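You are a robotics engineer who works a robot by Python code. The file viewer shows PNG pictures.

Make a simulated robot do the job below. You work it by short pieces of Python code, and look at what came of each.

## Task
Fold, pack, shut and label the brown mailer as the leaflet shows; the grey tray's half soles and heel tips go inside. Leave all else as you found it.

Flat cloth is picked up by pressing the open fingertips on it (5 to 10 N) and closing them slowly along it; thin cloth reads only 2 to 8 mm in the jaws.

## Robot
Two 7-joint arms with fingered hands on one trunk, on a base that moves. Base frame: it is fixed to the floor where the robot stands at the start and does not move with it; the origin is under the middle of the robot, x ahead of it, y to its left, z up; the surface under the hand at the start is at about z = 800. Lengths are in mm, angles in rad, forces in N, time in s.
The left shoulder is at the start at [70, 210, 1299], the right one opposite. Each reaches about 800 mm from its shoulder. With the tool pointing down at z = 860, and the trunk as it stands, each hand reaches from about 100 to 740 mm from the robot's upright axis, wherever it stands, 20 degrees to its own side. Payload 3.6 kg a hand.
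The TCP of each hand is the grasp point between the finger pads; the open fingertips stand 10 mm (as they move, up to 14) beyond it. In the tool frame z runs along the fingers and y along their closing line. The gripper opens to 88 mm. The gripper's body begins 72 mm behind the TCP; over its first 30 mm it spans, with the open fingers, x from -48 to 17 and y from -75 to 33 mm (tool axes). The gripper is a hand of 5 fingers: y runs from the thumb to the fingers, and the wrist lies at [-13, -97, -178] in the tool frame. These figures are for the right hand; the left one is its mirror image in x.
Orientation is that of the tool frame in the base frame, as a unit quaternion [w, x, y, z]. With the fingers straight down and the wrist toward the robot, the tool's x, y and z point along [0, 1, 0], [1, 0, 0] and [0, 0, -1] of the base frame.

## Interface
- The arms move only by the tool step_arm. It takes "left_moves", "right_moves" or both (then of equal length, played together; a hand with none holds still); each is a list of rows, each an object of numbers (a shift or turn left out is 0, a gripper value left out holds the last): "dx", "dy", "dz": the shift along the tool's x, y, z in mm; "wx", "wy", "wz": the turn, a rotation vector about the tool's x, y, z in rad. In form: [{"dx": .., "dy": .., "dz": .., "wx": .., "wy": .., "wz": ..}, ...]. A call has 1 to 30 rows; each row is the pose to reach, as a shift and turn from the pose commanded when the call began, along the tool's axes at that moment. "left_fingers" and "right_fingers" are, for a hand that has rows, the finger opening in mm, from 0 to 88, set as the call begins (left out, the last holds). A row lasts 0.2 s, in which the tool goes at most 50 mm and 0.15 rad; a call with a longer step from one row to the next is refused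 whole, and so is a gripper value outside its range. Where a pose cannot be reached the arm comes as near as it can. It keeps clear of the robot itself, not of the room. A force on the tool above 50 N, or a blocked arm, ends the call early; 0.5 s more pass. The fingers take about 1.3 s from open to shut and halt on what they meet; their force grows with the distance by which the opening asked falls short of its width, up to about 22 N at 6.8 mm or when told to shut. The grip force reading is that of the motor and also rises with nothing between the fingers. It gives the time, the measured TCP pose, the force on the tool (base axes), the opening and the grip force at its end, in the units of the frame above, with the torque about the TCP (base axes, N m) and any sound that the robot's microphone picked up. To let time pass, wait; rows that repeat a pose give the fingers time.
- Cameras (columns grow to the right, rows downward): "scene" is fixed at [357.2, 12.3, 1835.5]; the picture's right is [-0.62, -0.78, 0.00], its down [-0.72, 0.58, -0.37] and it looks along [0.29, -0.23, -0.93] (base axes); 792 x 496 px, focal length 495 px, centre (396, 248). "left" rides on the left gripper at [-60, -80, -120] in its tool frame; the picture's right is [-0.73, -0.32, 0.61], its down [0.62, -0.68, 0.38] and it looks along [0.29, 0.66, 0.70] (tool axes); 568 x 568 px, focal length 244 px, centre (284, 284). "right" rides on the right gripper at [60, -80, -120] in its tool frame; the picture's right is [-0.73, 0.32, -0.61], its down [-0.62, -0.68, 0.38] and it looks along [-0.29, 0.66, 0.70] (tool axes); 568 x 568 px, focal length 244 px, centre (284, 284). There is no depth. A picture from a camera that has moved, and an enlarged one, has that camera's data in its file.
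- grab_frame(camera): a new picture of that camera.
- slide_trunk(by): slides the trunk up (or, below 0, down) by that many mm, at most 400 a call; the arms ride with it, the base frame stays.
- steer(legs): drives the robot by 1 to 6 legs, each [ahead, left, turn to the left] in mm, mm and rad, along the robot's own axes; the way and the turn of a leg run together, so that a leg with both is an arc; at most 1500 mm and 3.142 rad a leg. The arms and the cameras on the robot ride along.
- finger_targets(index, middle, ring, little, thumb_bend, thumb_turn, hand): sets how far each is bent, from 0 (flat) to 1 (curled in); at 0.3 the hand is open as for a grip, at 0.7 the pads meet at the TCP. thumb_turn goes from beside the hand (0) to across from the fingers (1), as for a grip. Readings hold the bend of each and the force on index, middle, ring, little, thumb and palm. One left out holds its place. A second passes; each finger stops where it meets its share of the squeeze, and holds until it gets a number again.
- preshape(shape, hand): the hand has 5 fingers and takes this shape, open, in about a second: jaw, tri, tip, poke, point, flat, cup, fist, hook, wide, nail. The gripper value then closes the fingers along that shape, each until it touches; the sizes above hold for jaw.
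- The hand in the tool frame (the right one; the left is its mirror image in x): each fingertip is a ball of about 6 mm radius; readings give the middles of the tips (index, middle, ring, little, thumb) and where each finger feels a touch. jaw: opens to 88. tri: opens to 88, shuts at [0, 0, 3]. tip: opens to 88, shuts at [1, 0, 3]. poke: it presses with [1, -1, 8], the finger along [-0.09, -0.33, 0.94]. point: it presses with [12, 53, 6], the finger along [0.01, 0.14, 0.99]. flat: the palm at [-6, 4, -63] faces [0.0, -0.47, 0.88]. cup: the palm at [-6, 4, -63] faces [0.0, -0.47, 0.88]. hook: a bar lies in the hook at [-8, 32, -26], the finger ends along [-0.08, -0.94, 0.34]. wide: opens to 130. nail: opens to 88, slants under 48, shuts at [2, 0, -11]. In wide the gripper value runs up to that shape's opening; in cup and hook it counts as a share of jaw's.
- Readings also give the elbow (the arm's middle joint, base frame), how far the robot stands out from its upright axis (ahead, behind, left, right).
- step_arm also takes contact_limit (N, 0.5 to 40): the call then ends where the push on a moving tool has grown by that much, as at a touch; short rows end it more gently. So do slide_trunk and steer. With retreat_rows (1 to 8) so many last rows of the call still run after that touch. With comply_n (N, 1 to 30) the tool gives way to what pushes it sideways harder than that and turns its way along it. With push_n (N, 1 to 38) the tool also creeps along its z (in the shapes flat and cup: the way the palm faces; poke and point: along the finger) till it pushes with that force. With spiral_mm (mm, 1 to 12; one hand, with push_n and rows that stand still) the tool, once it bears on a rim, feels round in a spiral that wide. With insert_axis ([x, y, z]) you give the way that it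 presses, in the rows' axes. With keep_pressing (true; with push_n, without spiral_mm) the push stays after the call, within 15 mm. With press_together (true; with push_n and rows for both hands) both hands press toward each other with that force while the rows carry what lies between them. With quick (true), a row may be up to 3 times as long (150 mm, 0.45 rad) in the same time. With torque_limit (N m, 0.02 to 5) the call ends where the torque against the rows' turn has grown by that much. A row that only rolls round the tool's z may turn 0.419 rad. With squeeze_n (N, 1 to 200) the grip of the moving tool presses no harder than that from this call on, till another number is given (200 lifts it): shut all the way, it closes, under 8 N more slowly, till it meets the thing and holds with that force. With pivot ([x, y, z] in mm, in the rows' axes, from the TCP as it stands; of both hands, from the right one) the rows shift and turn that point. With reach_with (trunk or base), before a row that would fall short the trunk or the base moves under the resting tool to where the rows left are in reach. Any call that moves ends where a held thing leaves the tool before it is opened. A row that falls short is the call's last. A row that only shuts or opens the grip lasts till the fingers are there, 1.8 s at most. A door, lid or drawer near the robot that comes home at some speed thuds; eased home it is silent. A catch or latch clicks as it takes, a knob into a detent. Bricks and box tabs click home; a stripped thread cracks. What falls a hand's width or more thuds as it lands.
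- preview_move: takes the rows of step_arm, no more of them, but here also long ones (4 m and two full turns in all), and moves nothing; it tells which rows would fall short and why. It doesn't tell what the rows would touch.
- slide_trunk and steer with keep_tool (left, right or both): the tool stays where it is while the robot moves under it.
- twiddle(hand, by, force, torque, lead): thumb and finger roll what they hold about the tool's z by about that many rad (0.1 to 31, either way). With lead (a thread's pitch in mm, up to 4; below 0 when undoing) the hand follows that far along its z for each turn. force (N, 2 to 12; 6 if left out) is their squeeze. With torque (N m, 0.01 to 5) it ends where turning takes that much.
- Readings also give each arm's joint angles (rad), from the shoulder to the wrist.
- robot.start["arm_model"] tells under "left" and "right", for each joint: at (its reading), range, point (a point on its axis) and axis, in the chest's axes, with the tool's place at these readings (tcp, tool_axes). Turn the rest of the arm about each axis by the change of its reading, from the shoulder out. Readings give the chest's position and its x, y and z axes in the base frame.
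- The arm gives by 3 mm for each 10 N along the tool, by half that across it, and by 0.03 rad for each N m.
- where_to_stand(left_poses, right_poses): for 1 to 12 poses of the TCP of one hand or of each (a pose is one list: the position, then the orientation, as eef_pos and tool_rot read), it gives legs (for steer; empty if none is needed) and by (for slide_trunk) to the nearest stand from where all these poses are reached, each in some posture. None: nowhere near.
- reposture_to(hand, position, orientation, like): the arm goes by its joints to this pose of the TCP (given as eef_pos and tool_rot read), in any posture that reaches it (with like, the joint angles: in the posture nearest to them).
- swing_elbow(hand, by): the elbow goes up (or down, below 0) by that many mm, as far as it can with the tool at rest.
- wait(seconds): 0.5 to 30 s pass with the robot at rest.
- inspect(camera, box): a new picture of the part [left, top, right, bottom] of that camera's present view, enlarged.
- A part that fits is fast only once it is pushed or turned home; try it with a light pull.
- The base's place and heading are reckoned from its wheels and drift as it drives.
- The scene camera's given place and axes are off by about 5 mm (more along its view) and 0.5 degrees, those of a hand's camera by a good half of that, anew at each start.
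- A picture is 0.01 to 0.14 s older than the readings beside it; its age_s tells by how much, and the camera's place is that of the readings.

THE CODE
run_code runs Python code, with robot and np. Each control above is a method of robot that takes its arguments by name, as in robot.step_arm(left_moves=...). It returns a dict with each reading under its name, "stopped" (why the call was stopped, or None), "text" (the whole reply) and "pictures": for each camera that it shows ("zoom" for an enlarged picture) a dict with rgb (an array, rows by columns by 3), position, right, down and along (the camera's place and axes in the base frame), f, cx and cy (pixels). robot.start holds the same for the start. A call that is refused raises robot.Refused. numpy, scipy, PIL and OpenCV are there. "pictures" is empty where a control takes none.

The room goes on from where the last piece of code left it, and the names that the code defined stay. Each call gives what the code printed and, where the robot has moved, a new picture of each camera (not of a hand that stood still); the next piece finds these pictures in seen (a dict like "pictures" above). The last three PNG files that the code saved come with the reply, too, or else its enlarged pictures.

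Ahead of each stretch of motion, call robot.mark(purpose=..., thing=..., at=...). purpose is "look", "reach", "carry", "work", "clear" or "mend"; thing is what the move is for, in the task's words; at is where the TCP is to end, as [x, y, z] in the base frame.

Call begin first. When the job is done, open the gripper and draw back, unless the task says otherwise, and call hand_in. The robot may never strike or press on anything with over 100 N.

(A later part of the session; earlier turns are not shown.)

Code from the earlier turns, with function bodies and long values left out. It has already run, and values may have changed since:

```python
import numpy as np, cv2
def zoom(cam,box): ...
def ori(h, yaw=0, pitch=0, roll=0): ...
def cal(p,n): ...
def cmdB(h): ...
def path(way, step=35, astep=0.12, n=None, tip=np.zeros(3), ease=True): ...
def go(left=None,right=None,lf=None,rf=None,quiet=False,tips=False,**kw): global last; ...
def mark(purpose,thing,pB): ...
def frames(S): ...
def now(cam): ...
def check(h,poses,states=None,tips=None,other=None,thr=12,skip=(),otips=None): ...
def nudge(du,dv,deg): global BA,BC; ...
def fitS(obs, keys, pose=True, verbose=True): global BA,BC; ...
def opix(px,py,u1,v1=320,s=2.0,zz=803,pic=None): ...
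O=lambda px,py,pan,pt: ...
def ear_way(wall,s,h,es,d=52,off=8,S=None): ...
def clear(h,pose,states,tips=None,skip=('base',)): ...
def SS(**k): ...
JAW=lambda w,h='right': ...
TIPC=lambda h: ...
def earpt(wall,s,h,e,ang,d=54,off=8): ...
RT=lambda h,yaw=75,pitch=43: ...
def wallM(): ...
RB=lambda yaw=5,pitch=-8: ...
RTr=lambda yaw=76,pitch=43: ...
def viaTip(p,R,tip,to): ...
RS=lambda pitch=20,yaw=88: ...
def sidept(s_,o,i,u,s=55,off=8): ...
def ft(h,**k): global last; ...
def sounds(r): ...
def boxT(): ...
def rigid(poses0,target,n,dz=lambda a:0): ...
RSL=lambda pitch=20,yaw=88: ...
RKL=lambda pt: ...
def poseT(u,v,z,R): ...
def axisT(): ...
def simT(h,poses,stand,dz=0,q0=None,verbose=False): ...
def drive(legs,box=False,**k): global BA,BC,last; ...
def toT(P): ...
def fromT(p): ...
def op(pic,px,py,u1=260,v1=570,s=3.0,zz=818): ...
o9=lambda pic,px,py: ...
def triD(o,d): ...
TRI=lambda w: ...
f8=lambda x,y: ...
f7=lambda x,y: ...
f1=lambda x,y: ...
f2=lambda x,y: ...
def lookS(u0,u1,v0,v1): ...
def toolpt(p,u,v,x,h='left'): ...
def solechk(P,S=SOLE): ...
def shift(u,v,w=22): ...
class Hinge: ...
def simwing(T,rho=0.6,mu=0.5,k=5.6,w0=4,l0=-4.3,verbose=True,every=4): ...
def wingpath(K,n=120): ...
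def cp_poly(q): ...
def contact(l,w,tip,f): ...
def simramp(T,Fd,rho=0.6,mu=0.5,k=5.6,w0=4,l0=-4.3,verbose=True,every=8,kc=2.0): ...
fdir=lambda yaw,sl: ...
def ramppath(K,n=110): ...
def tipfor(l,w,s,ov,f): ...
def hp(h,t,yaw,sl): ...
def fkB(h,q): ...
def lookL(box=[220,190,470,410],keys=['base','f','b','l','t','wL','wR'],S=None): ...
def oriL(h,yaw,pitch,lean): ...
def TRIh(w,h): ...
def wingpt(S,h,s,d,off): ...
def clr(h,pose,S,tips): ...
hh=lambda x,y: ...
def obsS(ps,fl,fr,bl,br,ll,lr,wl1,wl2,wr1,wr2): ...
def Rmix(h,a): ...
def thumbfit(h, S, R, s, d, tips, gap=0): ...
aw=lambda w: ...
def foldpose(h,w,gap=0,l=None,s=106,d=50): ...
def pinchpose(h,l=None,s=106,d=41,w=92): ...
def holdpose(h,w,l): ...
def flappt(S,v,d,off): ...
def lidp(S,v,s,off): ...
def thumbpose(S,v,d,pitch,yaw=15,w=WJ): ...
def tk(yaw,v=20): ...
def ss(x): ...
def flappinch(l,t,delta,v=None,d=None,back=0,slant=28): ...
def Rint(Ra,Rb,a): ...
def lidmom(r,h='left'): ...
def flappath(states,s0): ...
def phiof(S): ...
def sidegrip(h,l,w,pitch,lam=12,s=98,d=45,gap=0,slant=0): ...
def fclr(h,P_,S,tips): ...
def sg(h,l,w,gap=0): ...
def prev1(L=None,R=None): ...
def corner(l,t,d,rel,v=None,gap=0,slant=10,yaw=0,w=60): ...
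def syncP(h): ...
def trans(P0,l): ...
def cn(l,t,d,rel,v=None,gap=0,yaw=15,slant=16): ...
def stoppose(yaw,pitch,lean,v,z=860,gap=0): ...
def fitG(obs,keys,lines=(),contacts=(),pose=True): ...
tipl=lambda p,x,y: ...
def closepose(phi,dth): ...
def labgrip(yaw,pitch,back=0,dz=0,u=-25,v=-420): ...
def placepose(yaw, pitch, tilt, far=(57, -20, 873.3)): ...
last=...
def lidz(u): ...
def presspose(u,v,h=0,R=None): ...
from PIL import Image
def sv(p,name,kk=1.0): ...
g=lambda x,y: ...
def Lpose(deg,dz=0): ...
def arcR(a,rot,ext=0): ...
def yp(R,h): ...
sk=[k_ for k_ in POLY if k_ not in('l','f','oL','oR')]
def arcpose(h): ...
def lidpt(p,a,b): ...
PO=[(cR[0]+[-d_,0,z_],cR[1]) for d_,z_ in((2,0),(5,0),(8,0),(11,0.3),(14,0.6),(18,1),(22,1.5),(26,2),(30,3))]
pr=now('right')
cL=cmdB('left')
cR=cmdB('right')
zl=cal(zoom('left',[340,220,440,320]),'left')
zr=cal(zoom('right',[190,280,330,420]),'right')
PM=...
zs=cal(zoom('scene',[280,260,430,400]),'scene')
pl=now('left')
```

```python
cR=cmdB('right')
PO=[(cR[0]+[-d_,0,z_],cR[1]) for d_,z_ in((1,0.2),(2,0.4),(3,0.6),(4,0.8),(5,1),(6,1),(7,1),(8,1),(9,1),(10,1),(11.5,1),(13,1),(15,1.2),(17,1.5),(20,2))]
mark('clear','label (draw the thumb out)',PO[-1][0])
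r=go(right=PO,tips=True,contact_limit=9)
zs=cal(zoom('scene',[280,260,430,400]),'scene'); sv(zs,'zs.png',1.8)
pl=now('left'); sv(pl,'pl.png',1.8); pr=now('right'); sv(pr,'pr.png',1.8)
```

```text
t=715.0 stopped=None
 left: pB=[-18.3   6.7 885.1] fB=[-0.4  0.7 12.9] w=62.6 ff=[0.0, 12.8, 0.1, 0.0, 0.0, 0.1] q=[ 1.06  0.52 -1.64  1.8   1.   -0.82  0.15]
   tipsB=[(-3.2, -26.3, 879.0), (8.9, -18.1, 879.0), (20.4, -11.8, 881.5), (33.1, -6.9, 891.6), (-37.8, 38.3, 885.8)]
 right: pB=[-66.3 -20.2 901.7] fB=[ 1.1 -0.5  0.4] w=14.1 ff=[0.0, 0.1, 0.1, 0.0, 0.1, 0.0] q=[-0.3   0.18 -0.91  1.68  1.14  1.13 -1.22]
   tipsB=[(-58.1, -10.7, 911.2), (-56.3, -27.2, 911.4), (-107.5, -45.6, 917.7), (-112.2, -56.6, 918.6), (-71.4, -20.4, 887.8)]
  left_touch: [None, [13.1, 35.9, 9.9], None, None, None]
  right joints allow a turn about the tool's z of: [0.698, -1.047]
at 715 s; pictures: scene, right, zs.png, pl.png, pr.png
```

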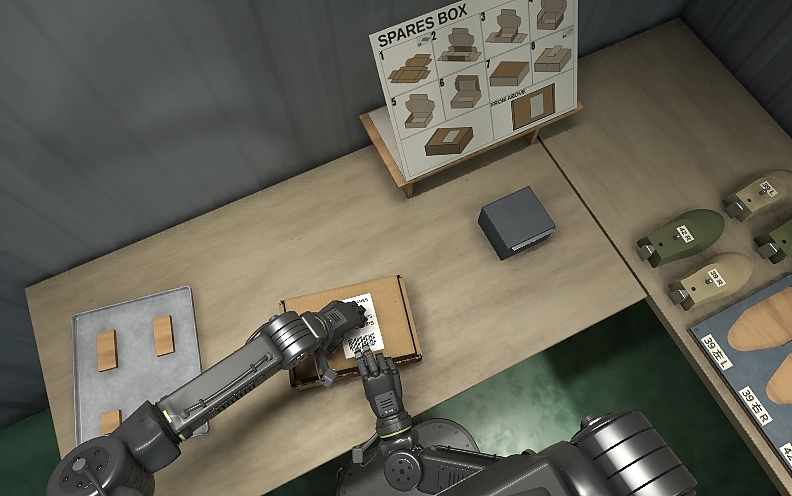

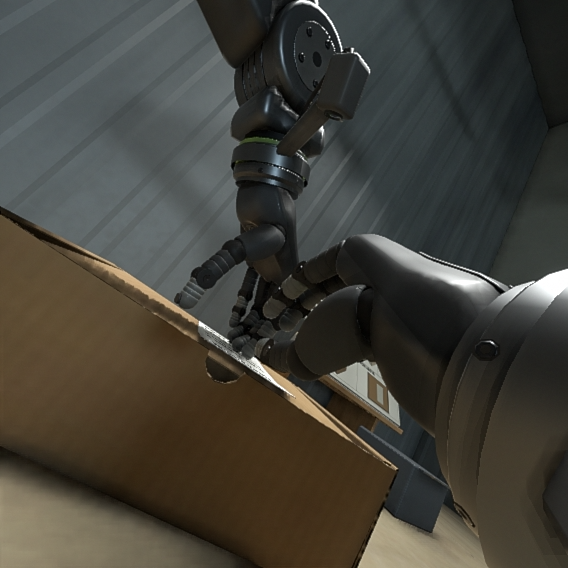

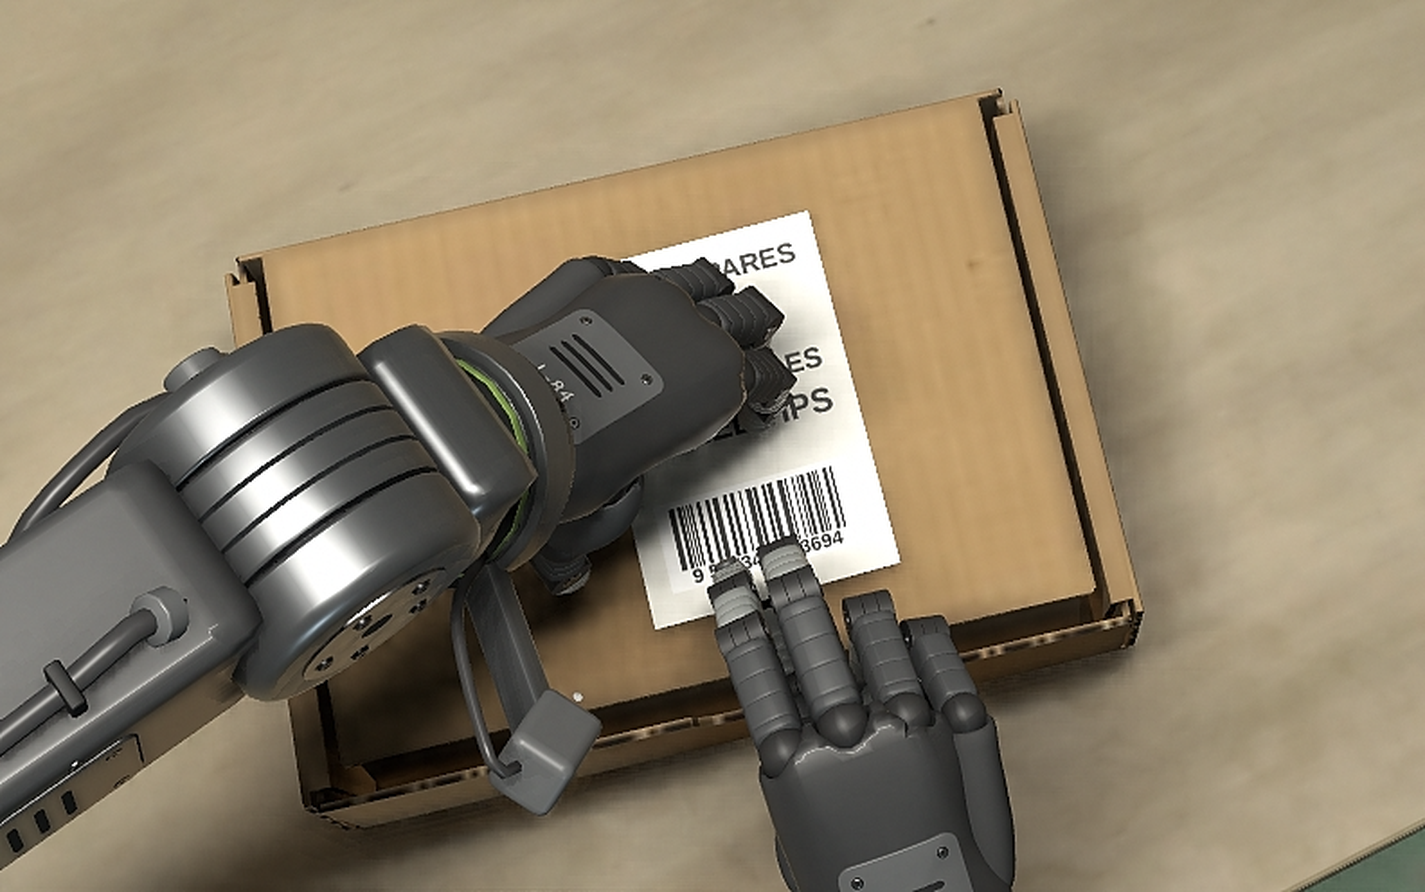

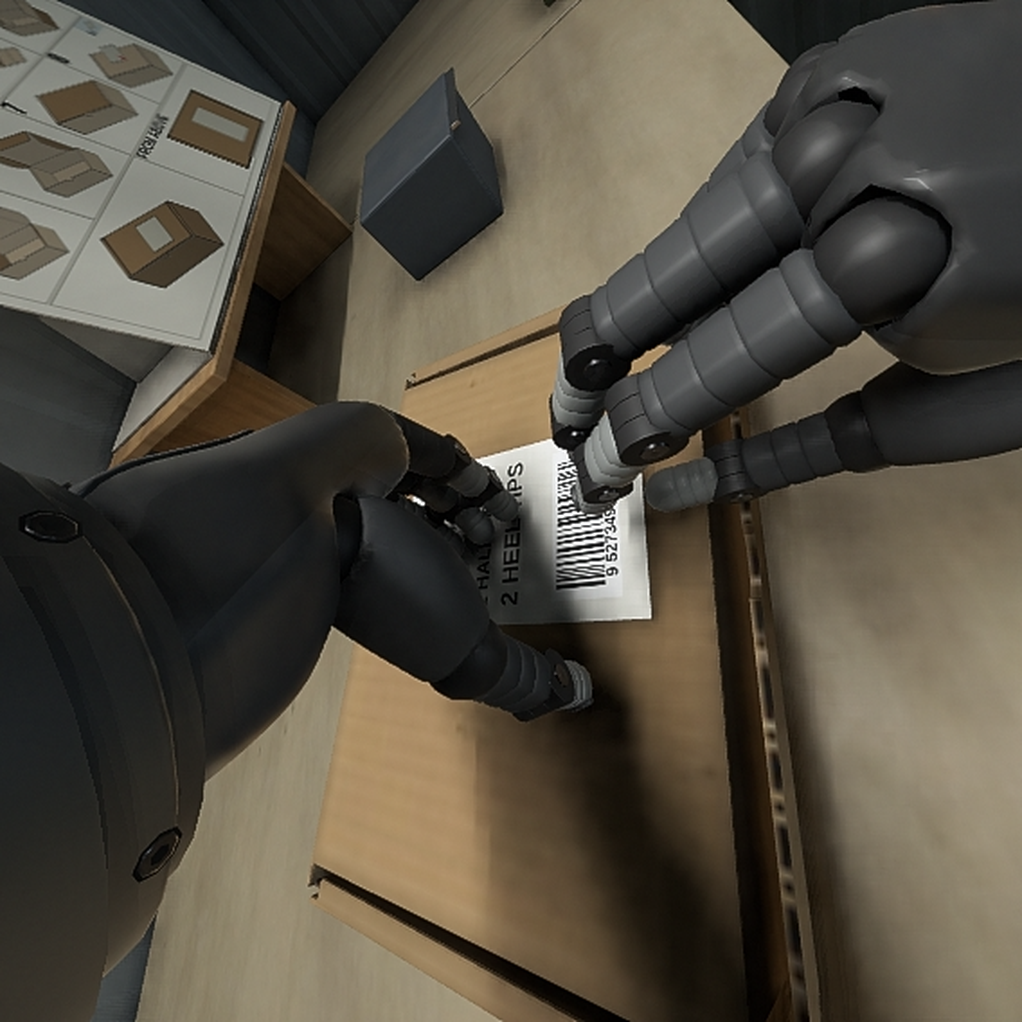

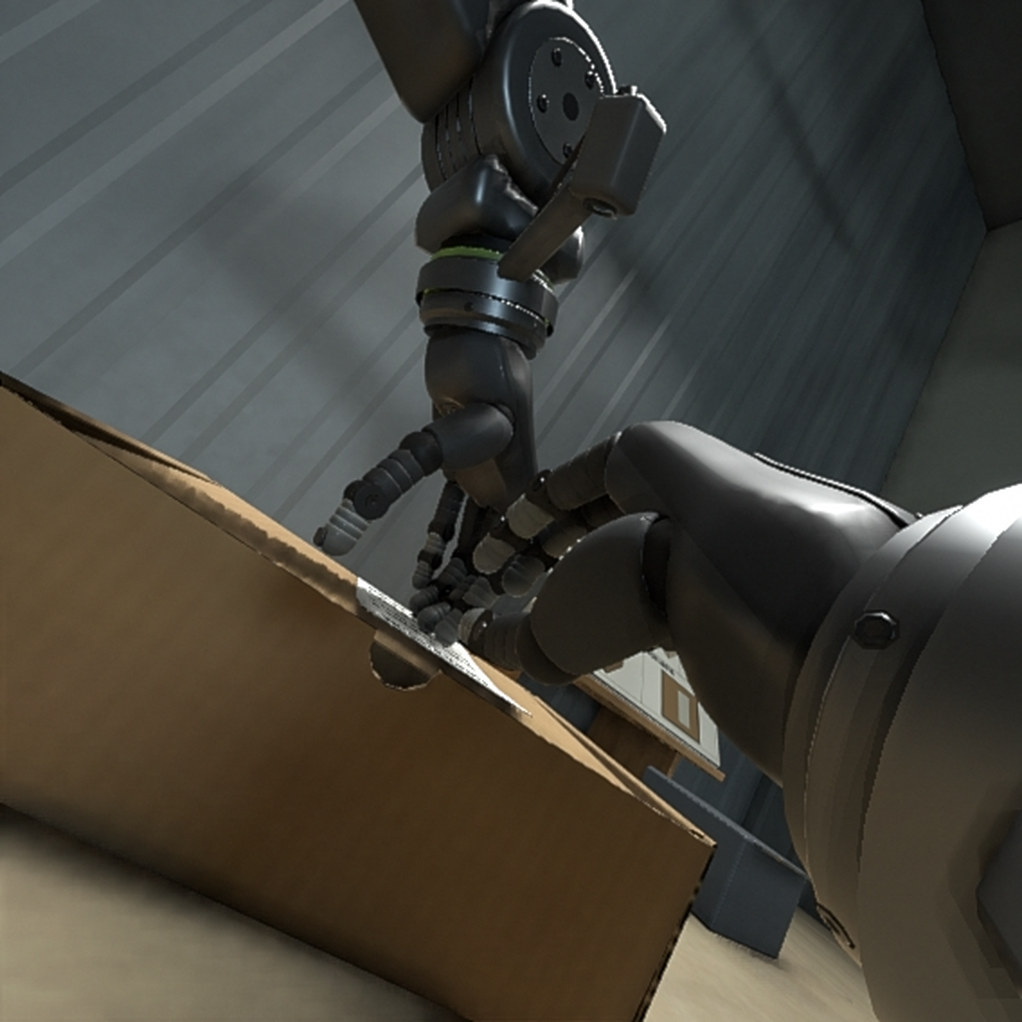

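```python
cL=cmdB('left'); cR=cmdB('right')
RE=ori('right',12,45)
PRo=path([cR,(cR[0]+[-30,-14,22],Rint(cR[1],RE,0.1)),(np.array([-115,-100,960.]),Rint(cR[1],RE,0.6)),(np.array([-115,-165,985.]),RE)],n=15)
PN=[cL]+path([cL,presspose(6,-18,6),presspose(-14,-20,12),presspose(-35,-21,6),presspose(-37,-21,1.5)],step=12)+[presspose(-37,-21,h) for h in(-0.5,-2.5,-4,-5.3,-5.3,-5.3)]
print(len(PN),len(PRo))
check('left',PN,thr=30,skip=sk,other=PRo); check('right',PRo,thr=30,skip=sk,other=PN)
n=max(len(PN),len(PRo)); print(prev1(PN+[PN[-1]]*(n-len(PN)),PRo+[PRo[-1]]*(n-len(PRo))))
```

```text
14 15
left 14 rows: {'f': (0.0, 11, 'thumb tip'), 'l': (-4.6, 13, 'middle tip')}
right 15 rows: {'f': (12.4, 0, 'thumb tip'), 'l': (16.0, 0, 'thumb tip')}
every row is in reach
at 715 s; pictures: scene
```

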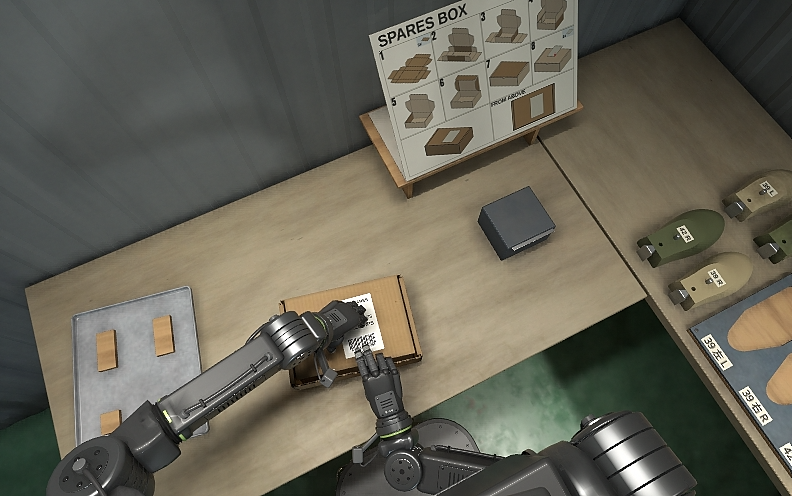

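```python
mark('work','label (press its near end on)',PN[-1][0])
r=go(left=PN,right=PRo,tips=True)
zs=cal(zoom('scene',[280,260,430,400]),'scene'); sv(zs,'zs.png',1.8)
pl=now('left'); sv(pl,'pl.png',1.8); pr=now('right'); sv(pr,'pr.png',1.8)
```

```text
t=719.3 stopped=None
 left: pB=[-63.7   2.4 883.5] fB=[-0.8  1.4 13.4] w=62.4 ff=[0.1, 12.2, 0.0, 0.1, 0.0, 0.1] q=[ 1.    0.59 -1.65  1.96  0.85 -0.86  0.27]
   tipsB=[(-48.6, -30.6, 877.4), (-38.4, -22.1, 877.3), (-24.9, -16.1, 879.9), (-12.3, -11.2, 890.0), (-83.1, 34.0, 884.2)]
 right: pB=[-115.6 -164.8  985. ] fB=[-0.1 -0.  -0.6] w=14.1 ff=[0.0, 0.1, 0.0, 0.0, 0.0, 0.0] q=[-0.78  0.72 -0.66  2.49  1.61  0.95 -1.56]
   tipsB=[(-106.2, -153.7, 991.1), (-102.5, -169.9, 991.6), (-147.2, -192.6, 1013.9), (-150.0, -203.8, 1016.8), (-124.4, -166.8, 973.3)]
  left_touch: [None, [13.3, 35.7, 9.5], None, None, None]
  left joints allow a turn about the tool's z of: [2.618, -0.873]
  right joints allow a turn about the tool's z of: [1.222, -0.175]
at 719 s; pictures: scene, right, left, zs.png, pl.png, pr.png
```

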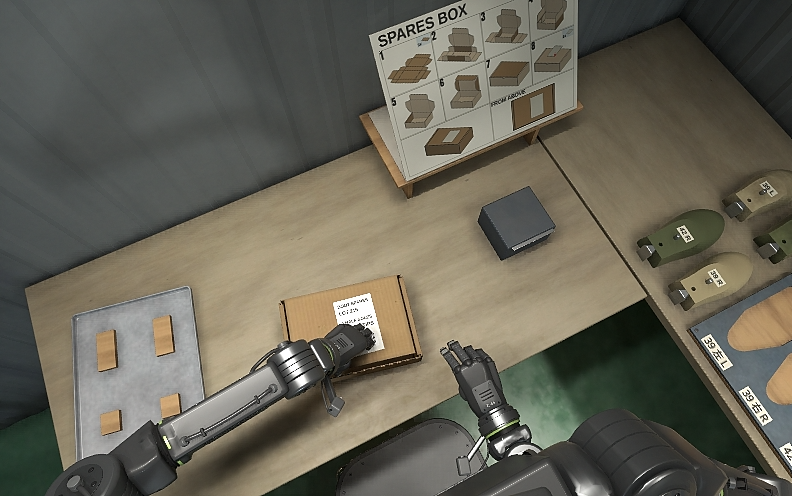

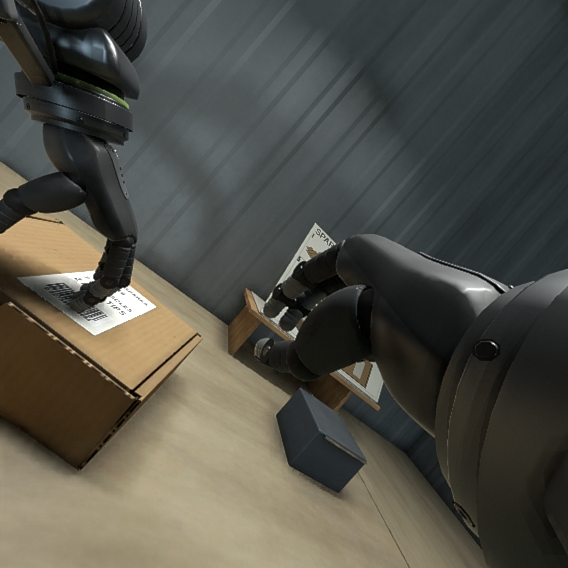

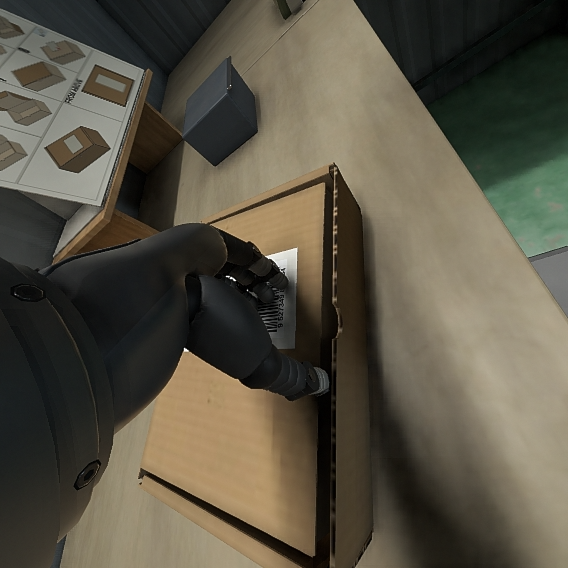

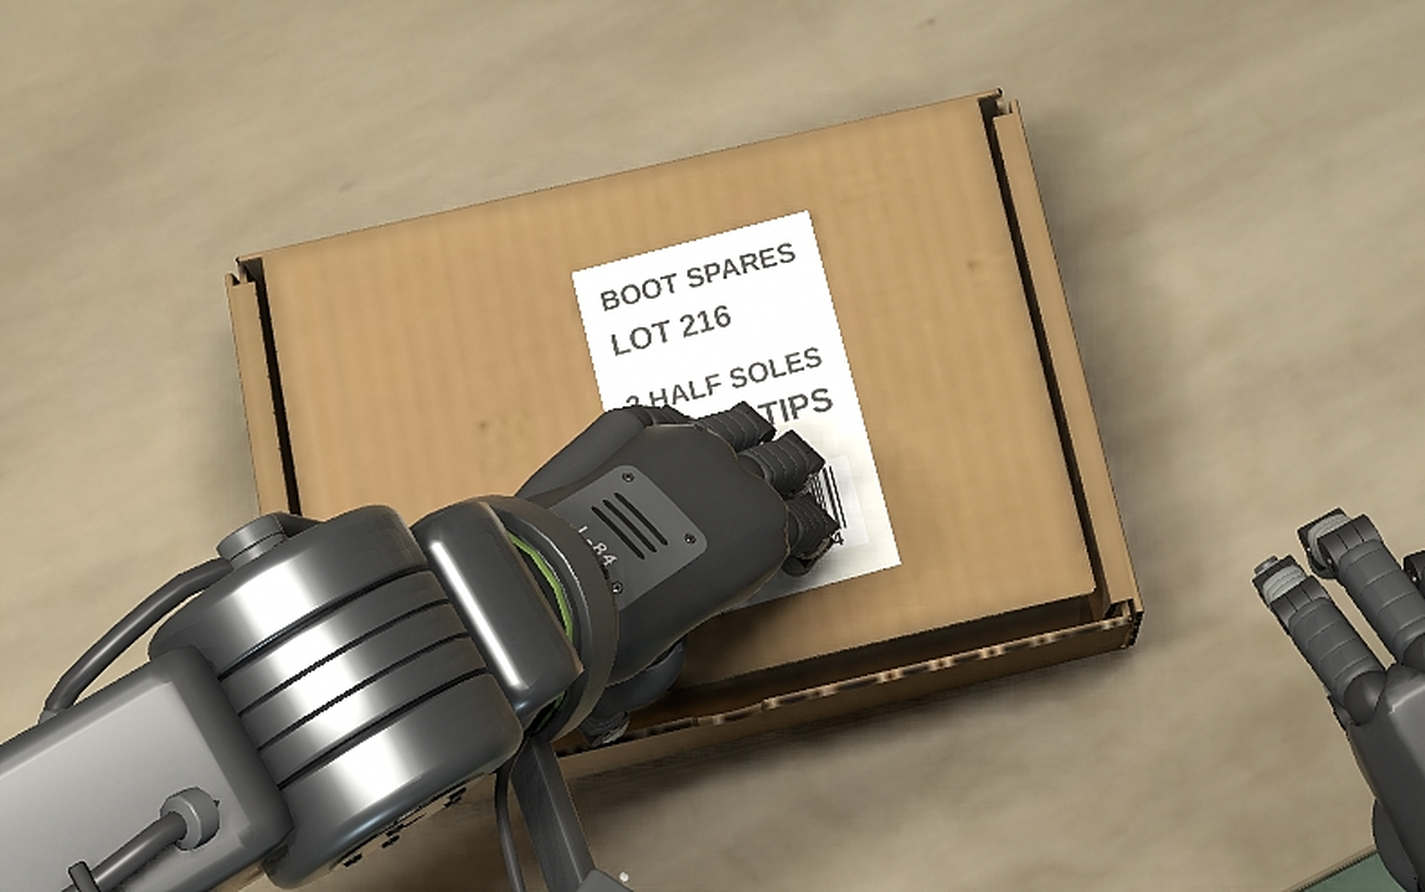

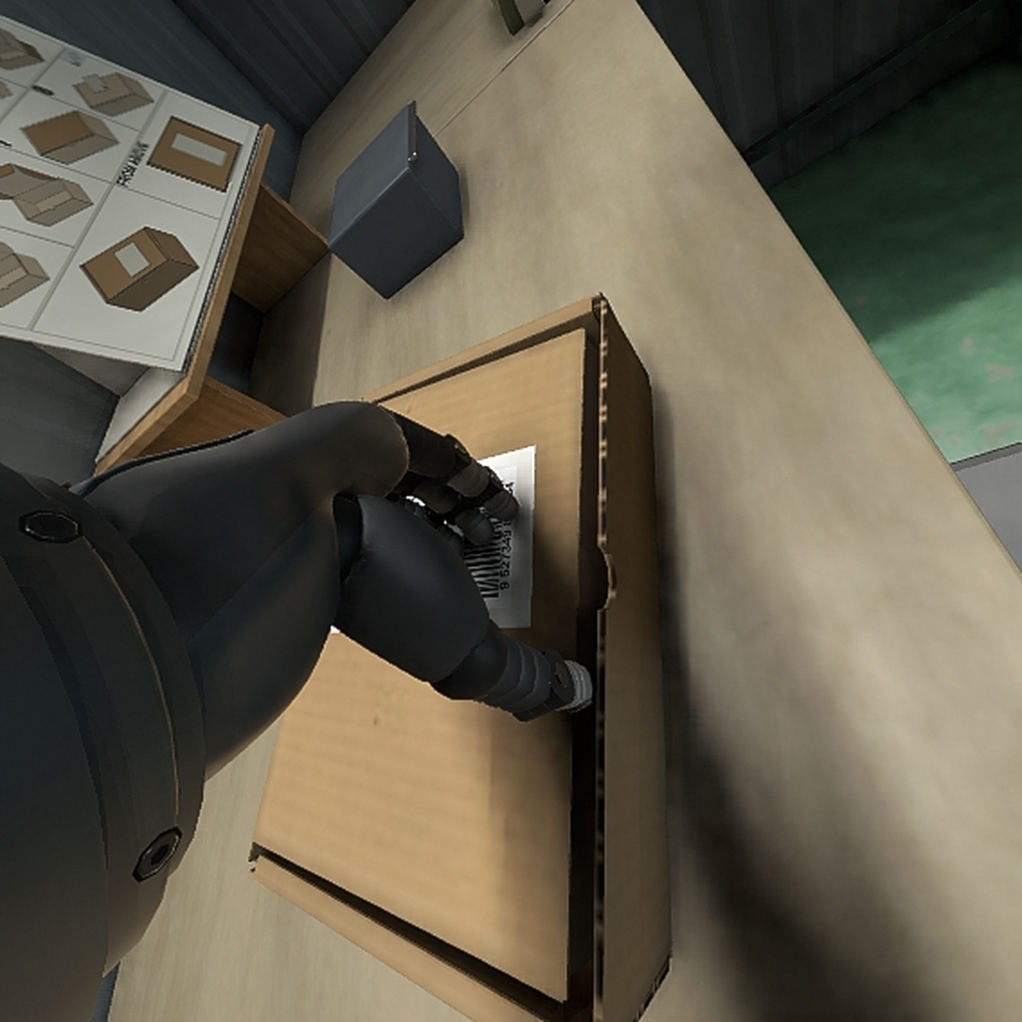

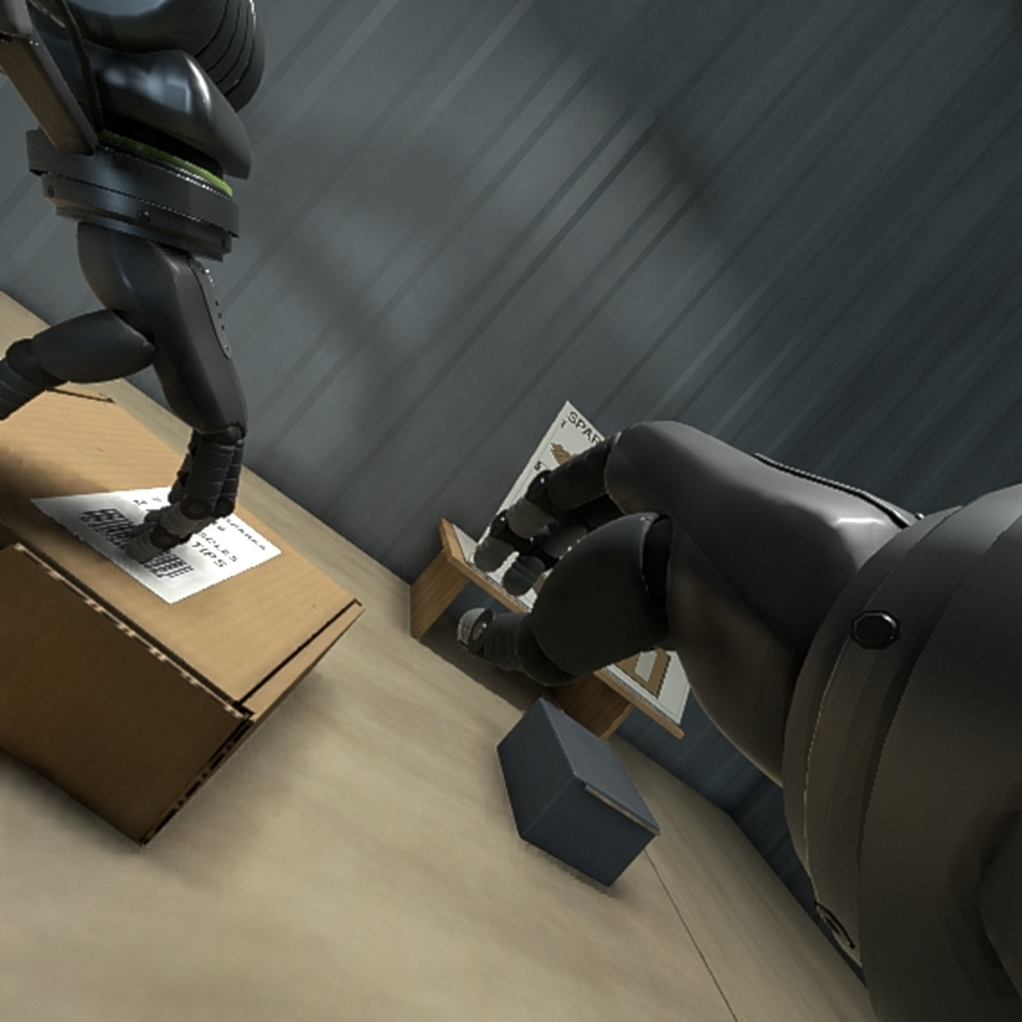

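```python
cL=cmdB('left'); cR=cmdB('right')
LE=ori('left',30,25)
PLo=path([cL,(cL[0]+[0,0,22],cL[1]),(cL[0]+[-12,55,75],Rint(cL[1],LE,0.4)),(np.array([-100,175,995.]),LE)],n=14)
PRo=path([cR,(np.array([-115,-195,1000.]),ori('right',15,42))],n=14)
check('left',PLo,thr=30,skip=sk,other=PRo); check('right',PRo,thr=30,skip=sk,other=PLo)
s=prev1(PLo,PRo); print(s)
if s.startswith('every row'):
    mark('clear','mailer (draw both hands back)',PLo[-1][0])
    r=go(left=PLo[:3],right=PRo[:3],rf=88,quiet=True) if False else go(left=PLo,right=PRo,rf=88,tips=True)
    zs=cal(zoom('scene',[280,260,430,400]),'scene'); sv(zs,'zs.png',1.8)
    pl=now('left'); sv(pl,'pl.png',1.8); pr=now('right'); sv(pr,'pr.png',1.8)
```

```text
left 14 rows: {'f': (13.1, 0, 'thumb tip'), 'l': (8.8, 0, 'middle tip')}
right 14 rows: {}
right hand would fall short: row 5, 6, 7, 8, 9, 10, 11, 12, 13, 14 (row 5: joint 4 at its end (1 is at the shoulder); short by 4.0 mm and 0.017 rad; the last pose is in reach with the trunk moved by 50.0 mm; with reach_with the ro
at 719 s; pictures: scene
```

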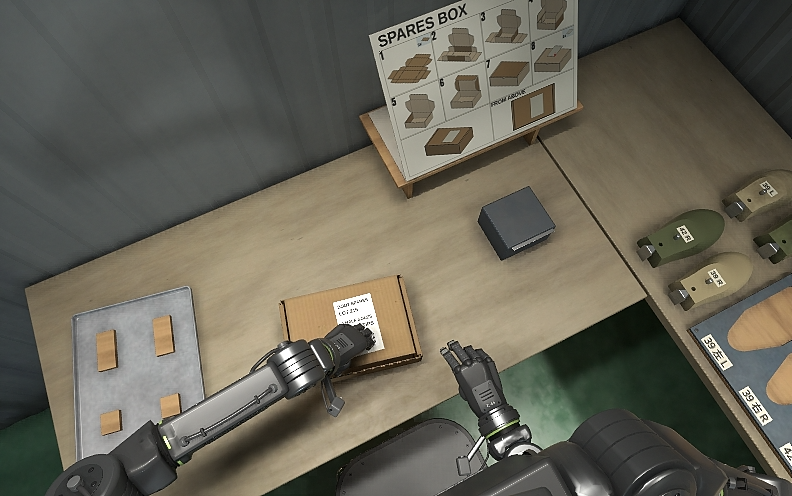

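```python
PL1=path([cL,(cL[0]+[0,0,24],cL[1])],n=3)
PL2=path([PL1[-1],(cL[0]+[-12,55,75],Rint(cL[1],LE,0.4)),(np.array([-100,175,995.]),LE)],n=11)
s=prev1(PL1+PL2); print(s)
if s.startswith('every row'):
    mark('clear','mailer (draw both hands back)',PL2[-1][0])
    r=go(left=PL1,quiet=True)
    r=go(left=PL2,right=[cR]*len(PL2),lf=88,rf=88,tips=True)
    zs=cal(zoom('scene',[280,260,430,400]),'scene'); sv(zs,'zs.png',1.8)
    pl=now('left'); sv(pl,'pl.png',1.8); pr=now('right'); sv(pr,'pr.png',1.8)
```

```text
every row is in reach
t=723.6 stopped=None
 left: pB=[-99.  172.7 997.2] fB=[ 0.1  0.4 -0.6] w=88.0 ff=[0.0, 0.1, 0.0, 0.0, 0.0, 0.0] q=[ 0.5   1.46 -1.2   2.43 -0.09 -0.32  1.17]
   tipsB=[(-62.6, 145.6, 1015.7), (-54.5, 156.7, 1015.4), (-47.5, 169.7, 1017.6), (-48.9, 185.0, 1032.0), (-138.4, 195.2, 975.4)]
 right: pB=[-115.9 -164.6  984.8] fB=[-0.1  0.  -1.5] w=80.3 ff=[0.0, 0.0, 0.0, 0.0, 0.0, 0.0] q=[-0.78  0.72 -0.66  2.49  1.61  0.95 -1.56]
   tipsB=[(-82.1, -150.1, 1018.8), (-78.4, -163.8, 1017.8), (-147.5, -192.3, 1013.7), (-150.3, -203.5, 1016.7), (-149.1, -171.4, 947.5)]
  left joints allow a turn about the tool's z of: [0.0, -0.349]
  right joints allow a turn about the tool's z of: [1.222, -0.175]
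at 726 s; pictures: scene, right, left, zs.png, pl.png, pr.png
```

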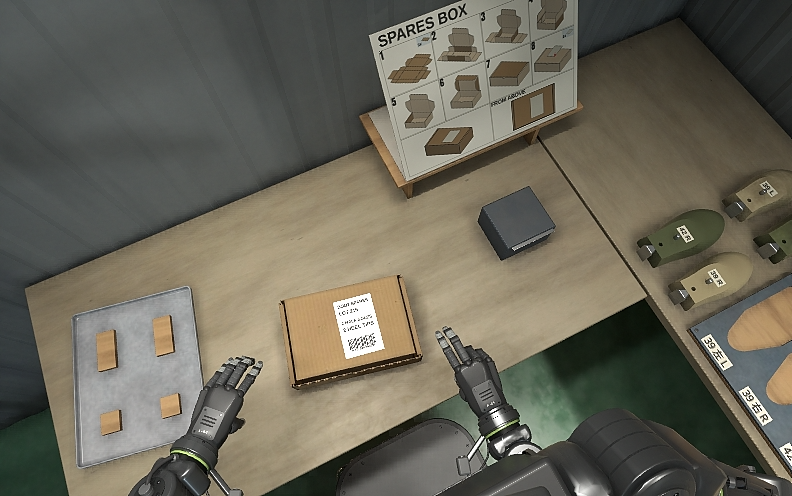

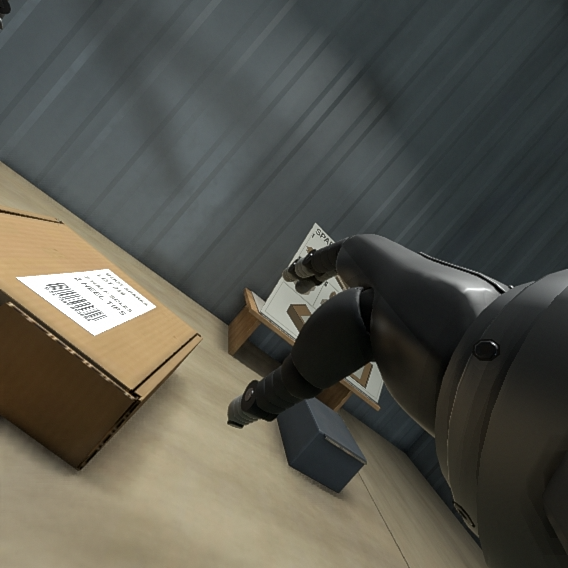

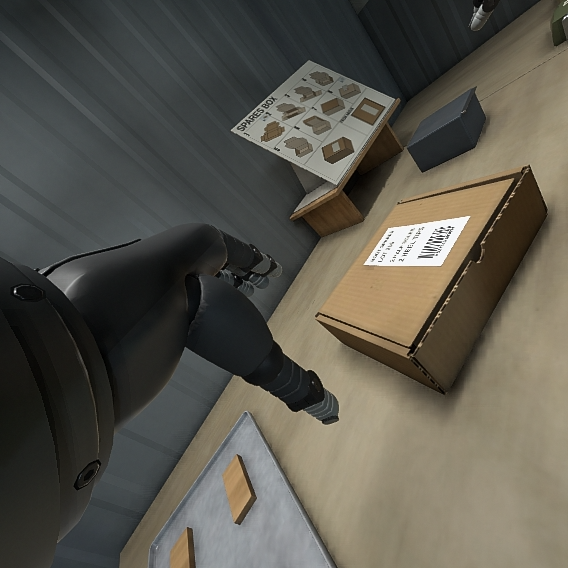

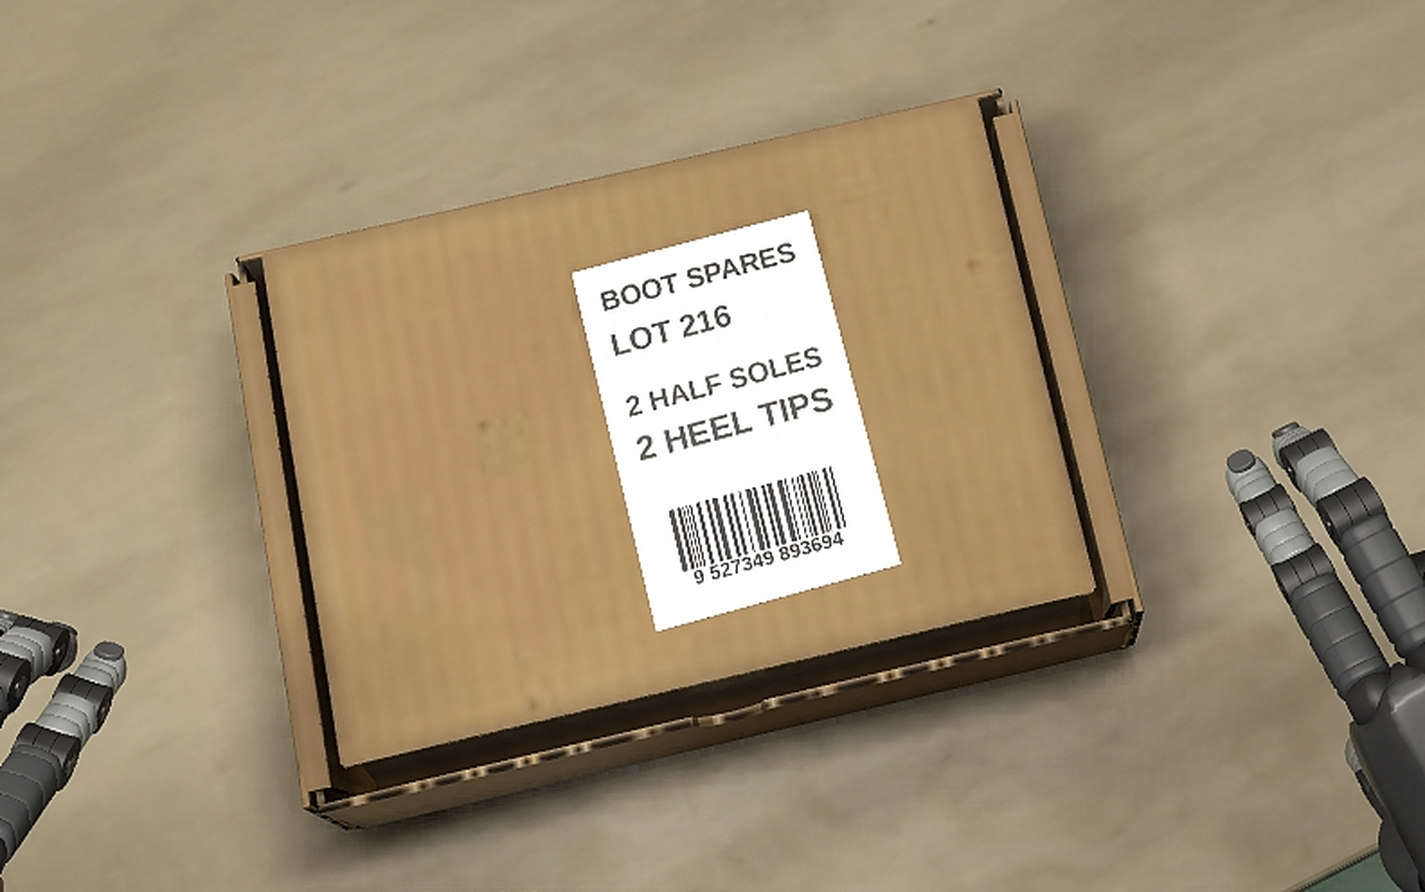

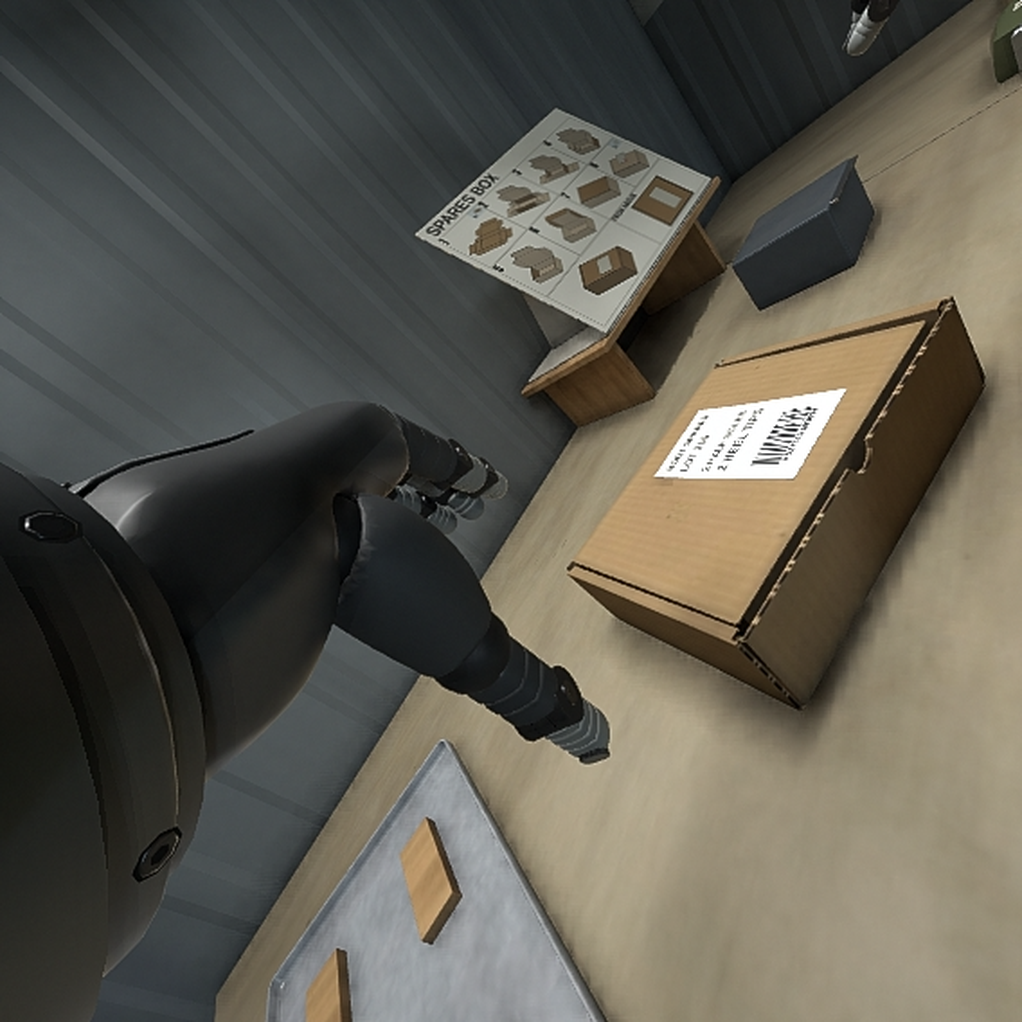

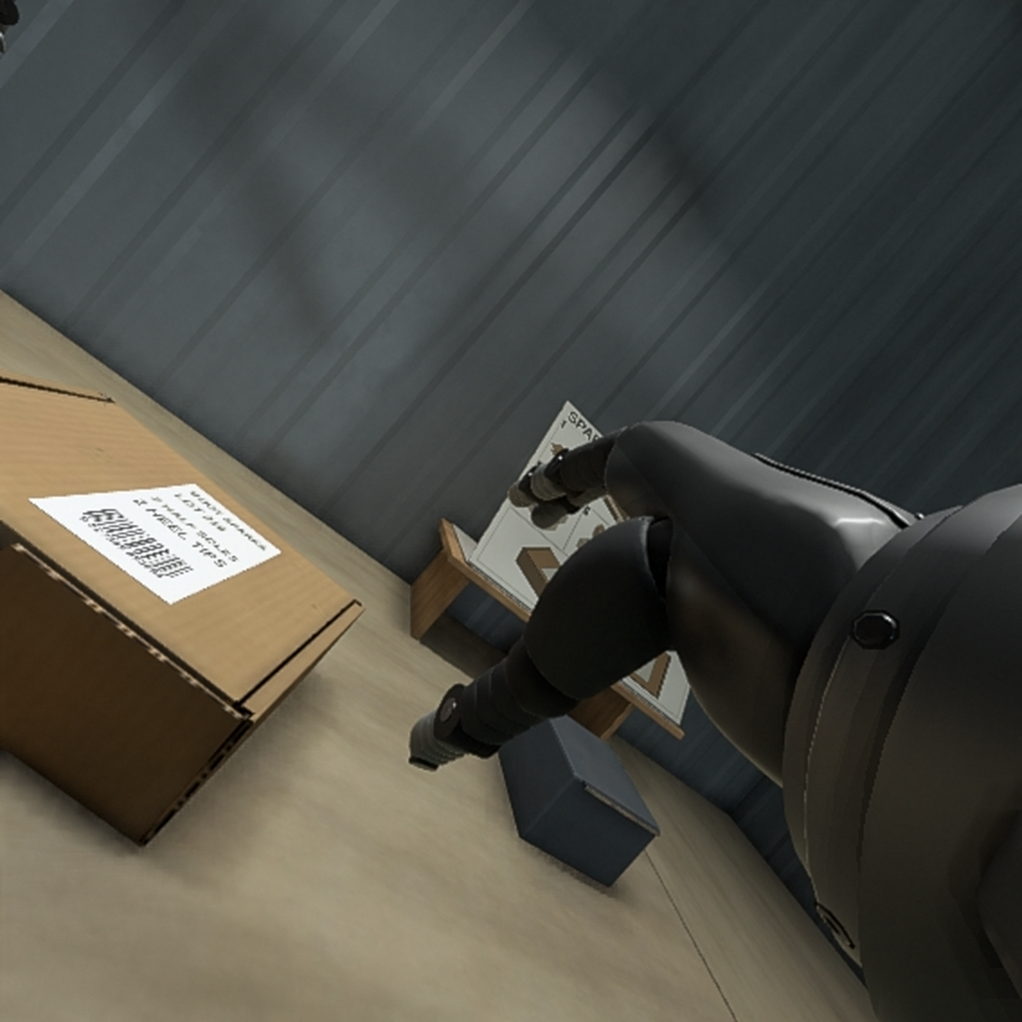

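```python
L4=np.array([lidpt(zs,*a) for a in((572,272),(809,211),(901,564),(656,631))]); print(L4)
D4=np.array([lidpt(zs,*a) for a in((261,257),(978,97),(1094,591),(341,768))]); print(D4)
c=L4.mean(0); e=(L4[0]+L4[1]-L4[2]-L4[3])/2; e2=(D4[0]+D4[1]-D4[2]-D4[3])/2
print('label centre',c.round(1),'lid centre',D4.mean(0).round(1),'yaw',np.degrees(np.arctan2(e[1],e[0])-np.arctan2(e2[1],e2[0])).round(1),'len',np.linalg.norm(e).round(1))
a=robot.start['pictures']['scene']['rgb']; b=robot.grab_frame(camera='scene')['pictures']['scene']['rgb']
Image.fromarray(np.vstack([a,b]).astype(np.uint8)).resize((1188,1488),Image.LANCZOS).save('cmp.png')
zf=zoom('scene',[365,0,590,185]); sv(zf,'zf.png',1.8)
```

```text
[[ 54.9  20.6 873.4]
 [ 56.9 -55.6 873.5]
 [-57.1 -59.1 870.7]
 [-59.4  16.9 870.6]]
[[  82.3  114.4  874.1]
 [  81.  -116.1  874.1]
 [ -78.4 -114.   870.2]
 [ -77.   115.5  870.2]]
label centre [ -1.2 -19.3 872. ] lid centre [  2.   -0.  872.2] yaw 2.4 len 114.2
at 730 s; pictures: cmp.png, zf.png
```

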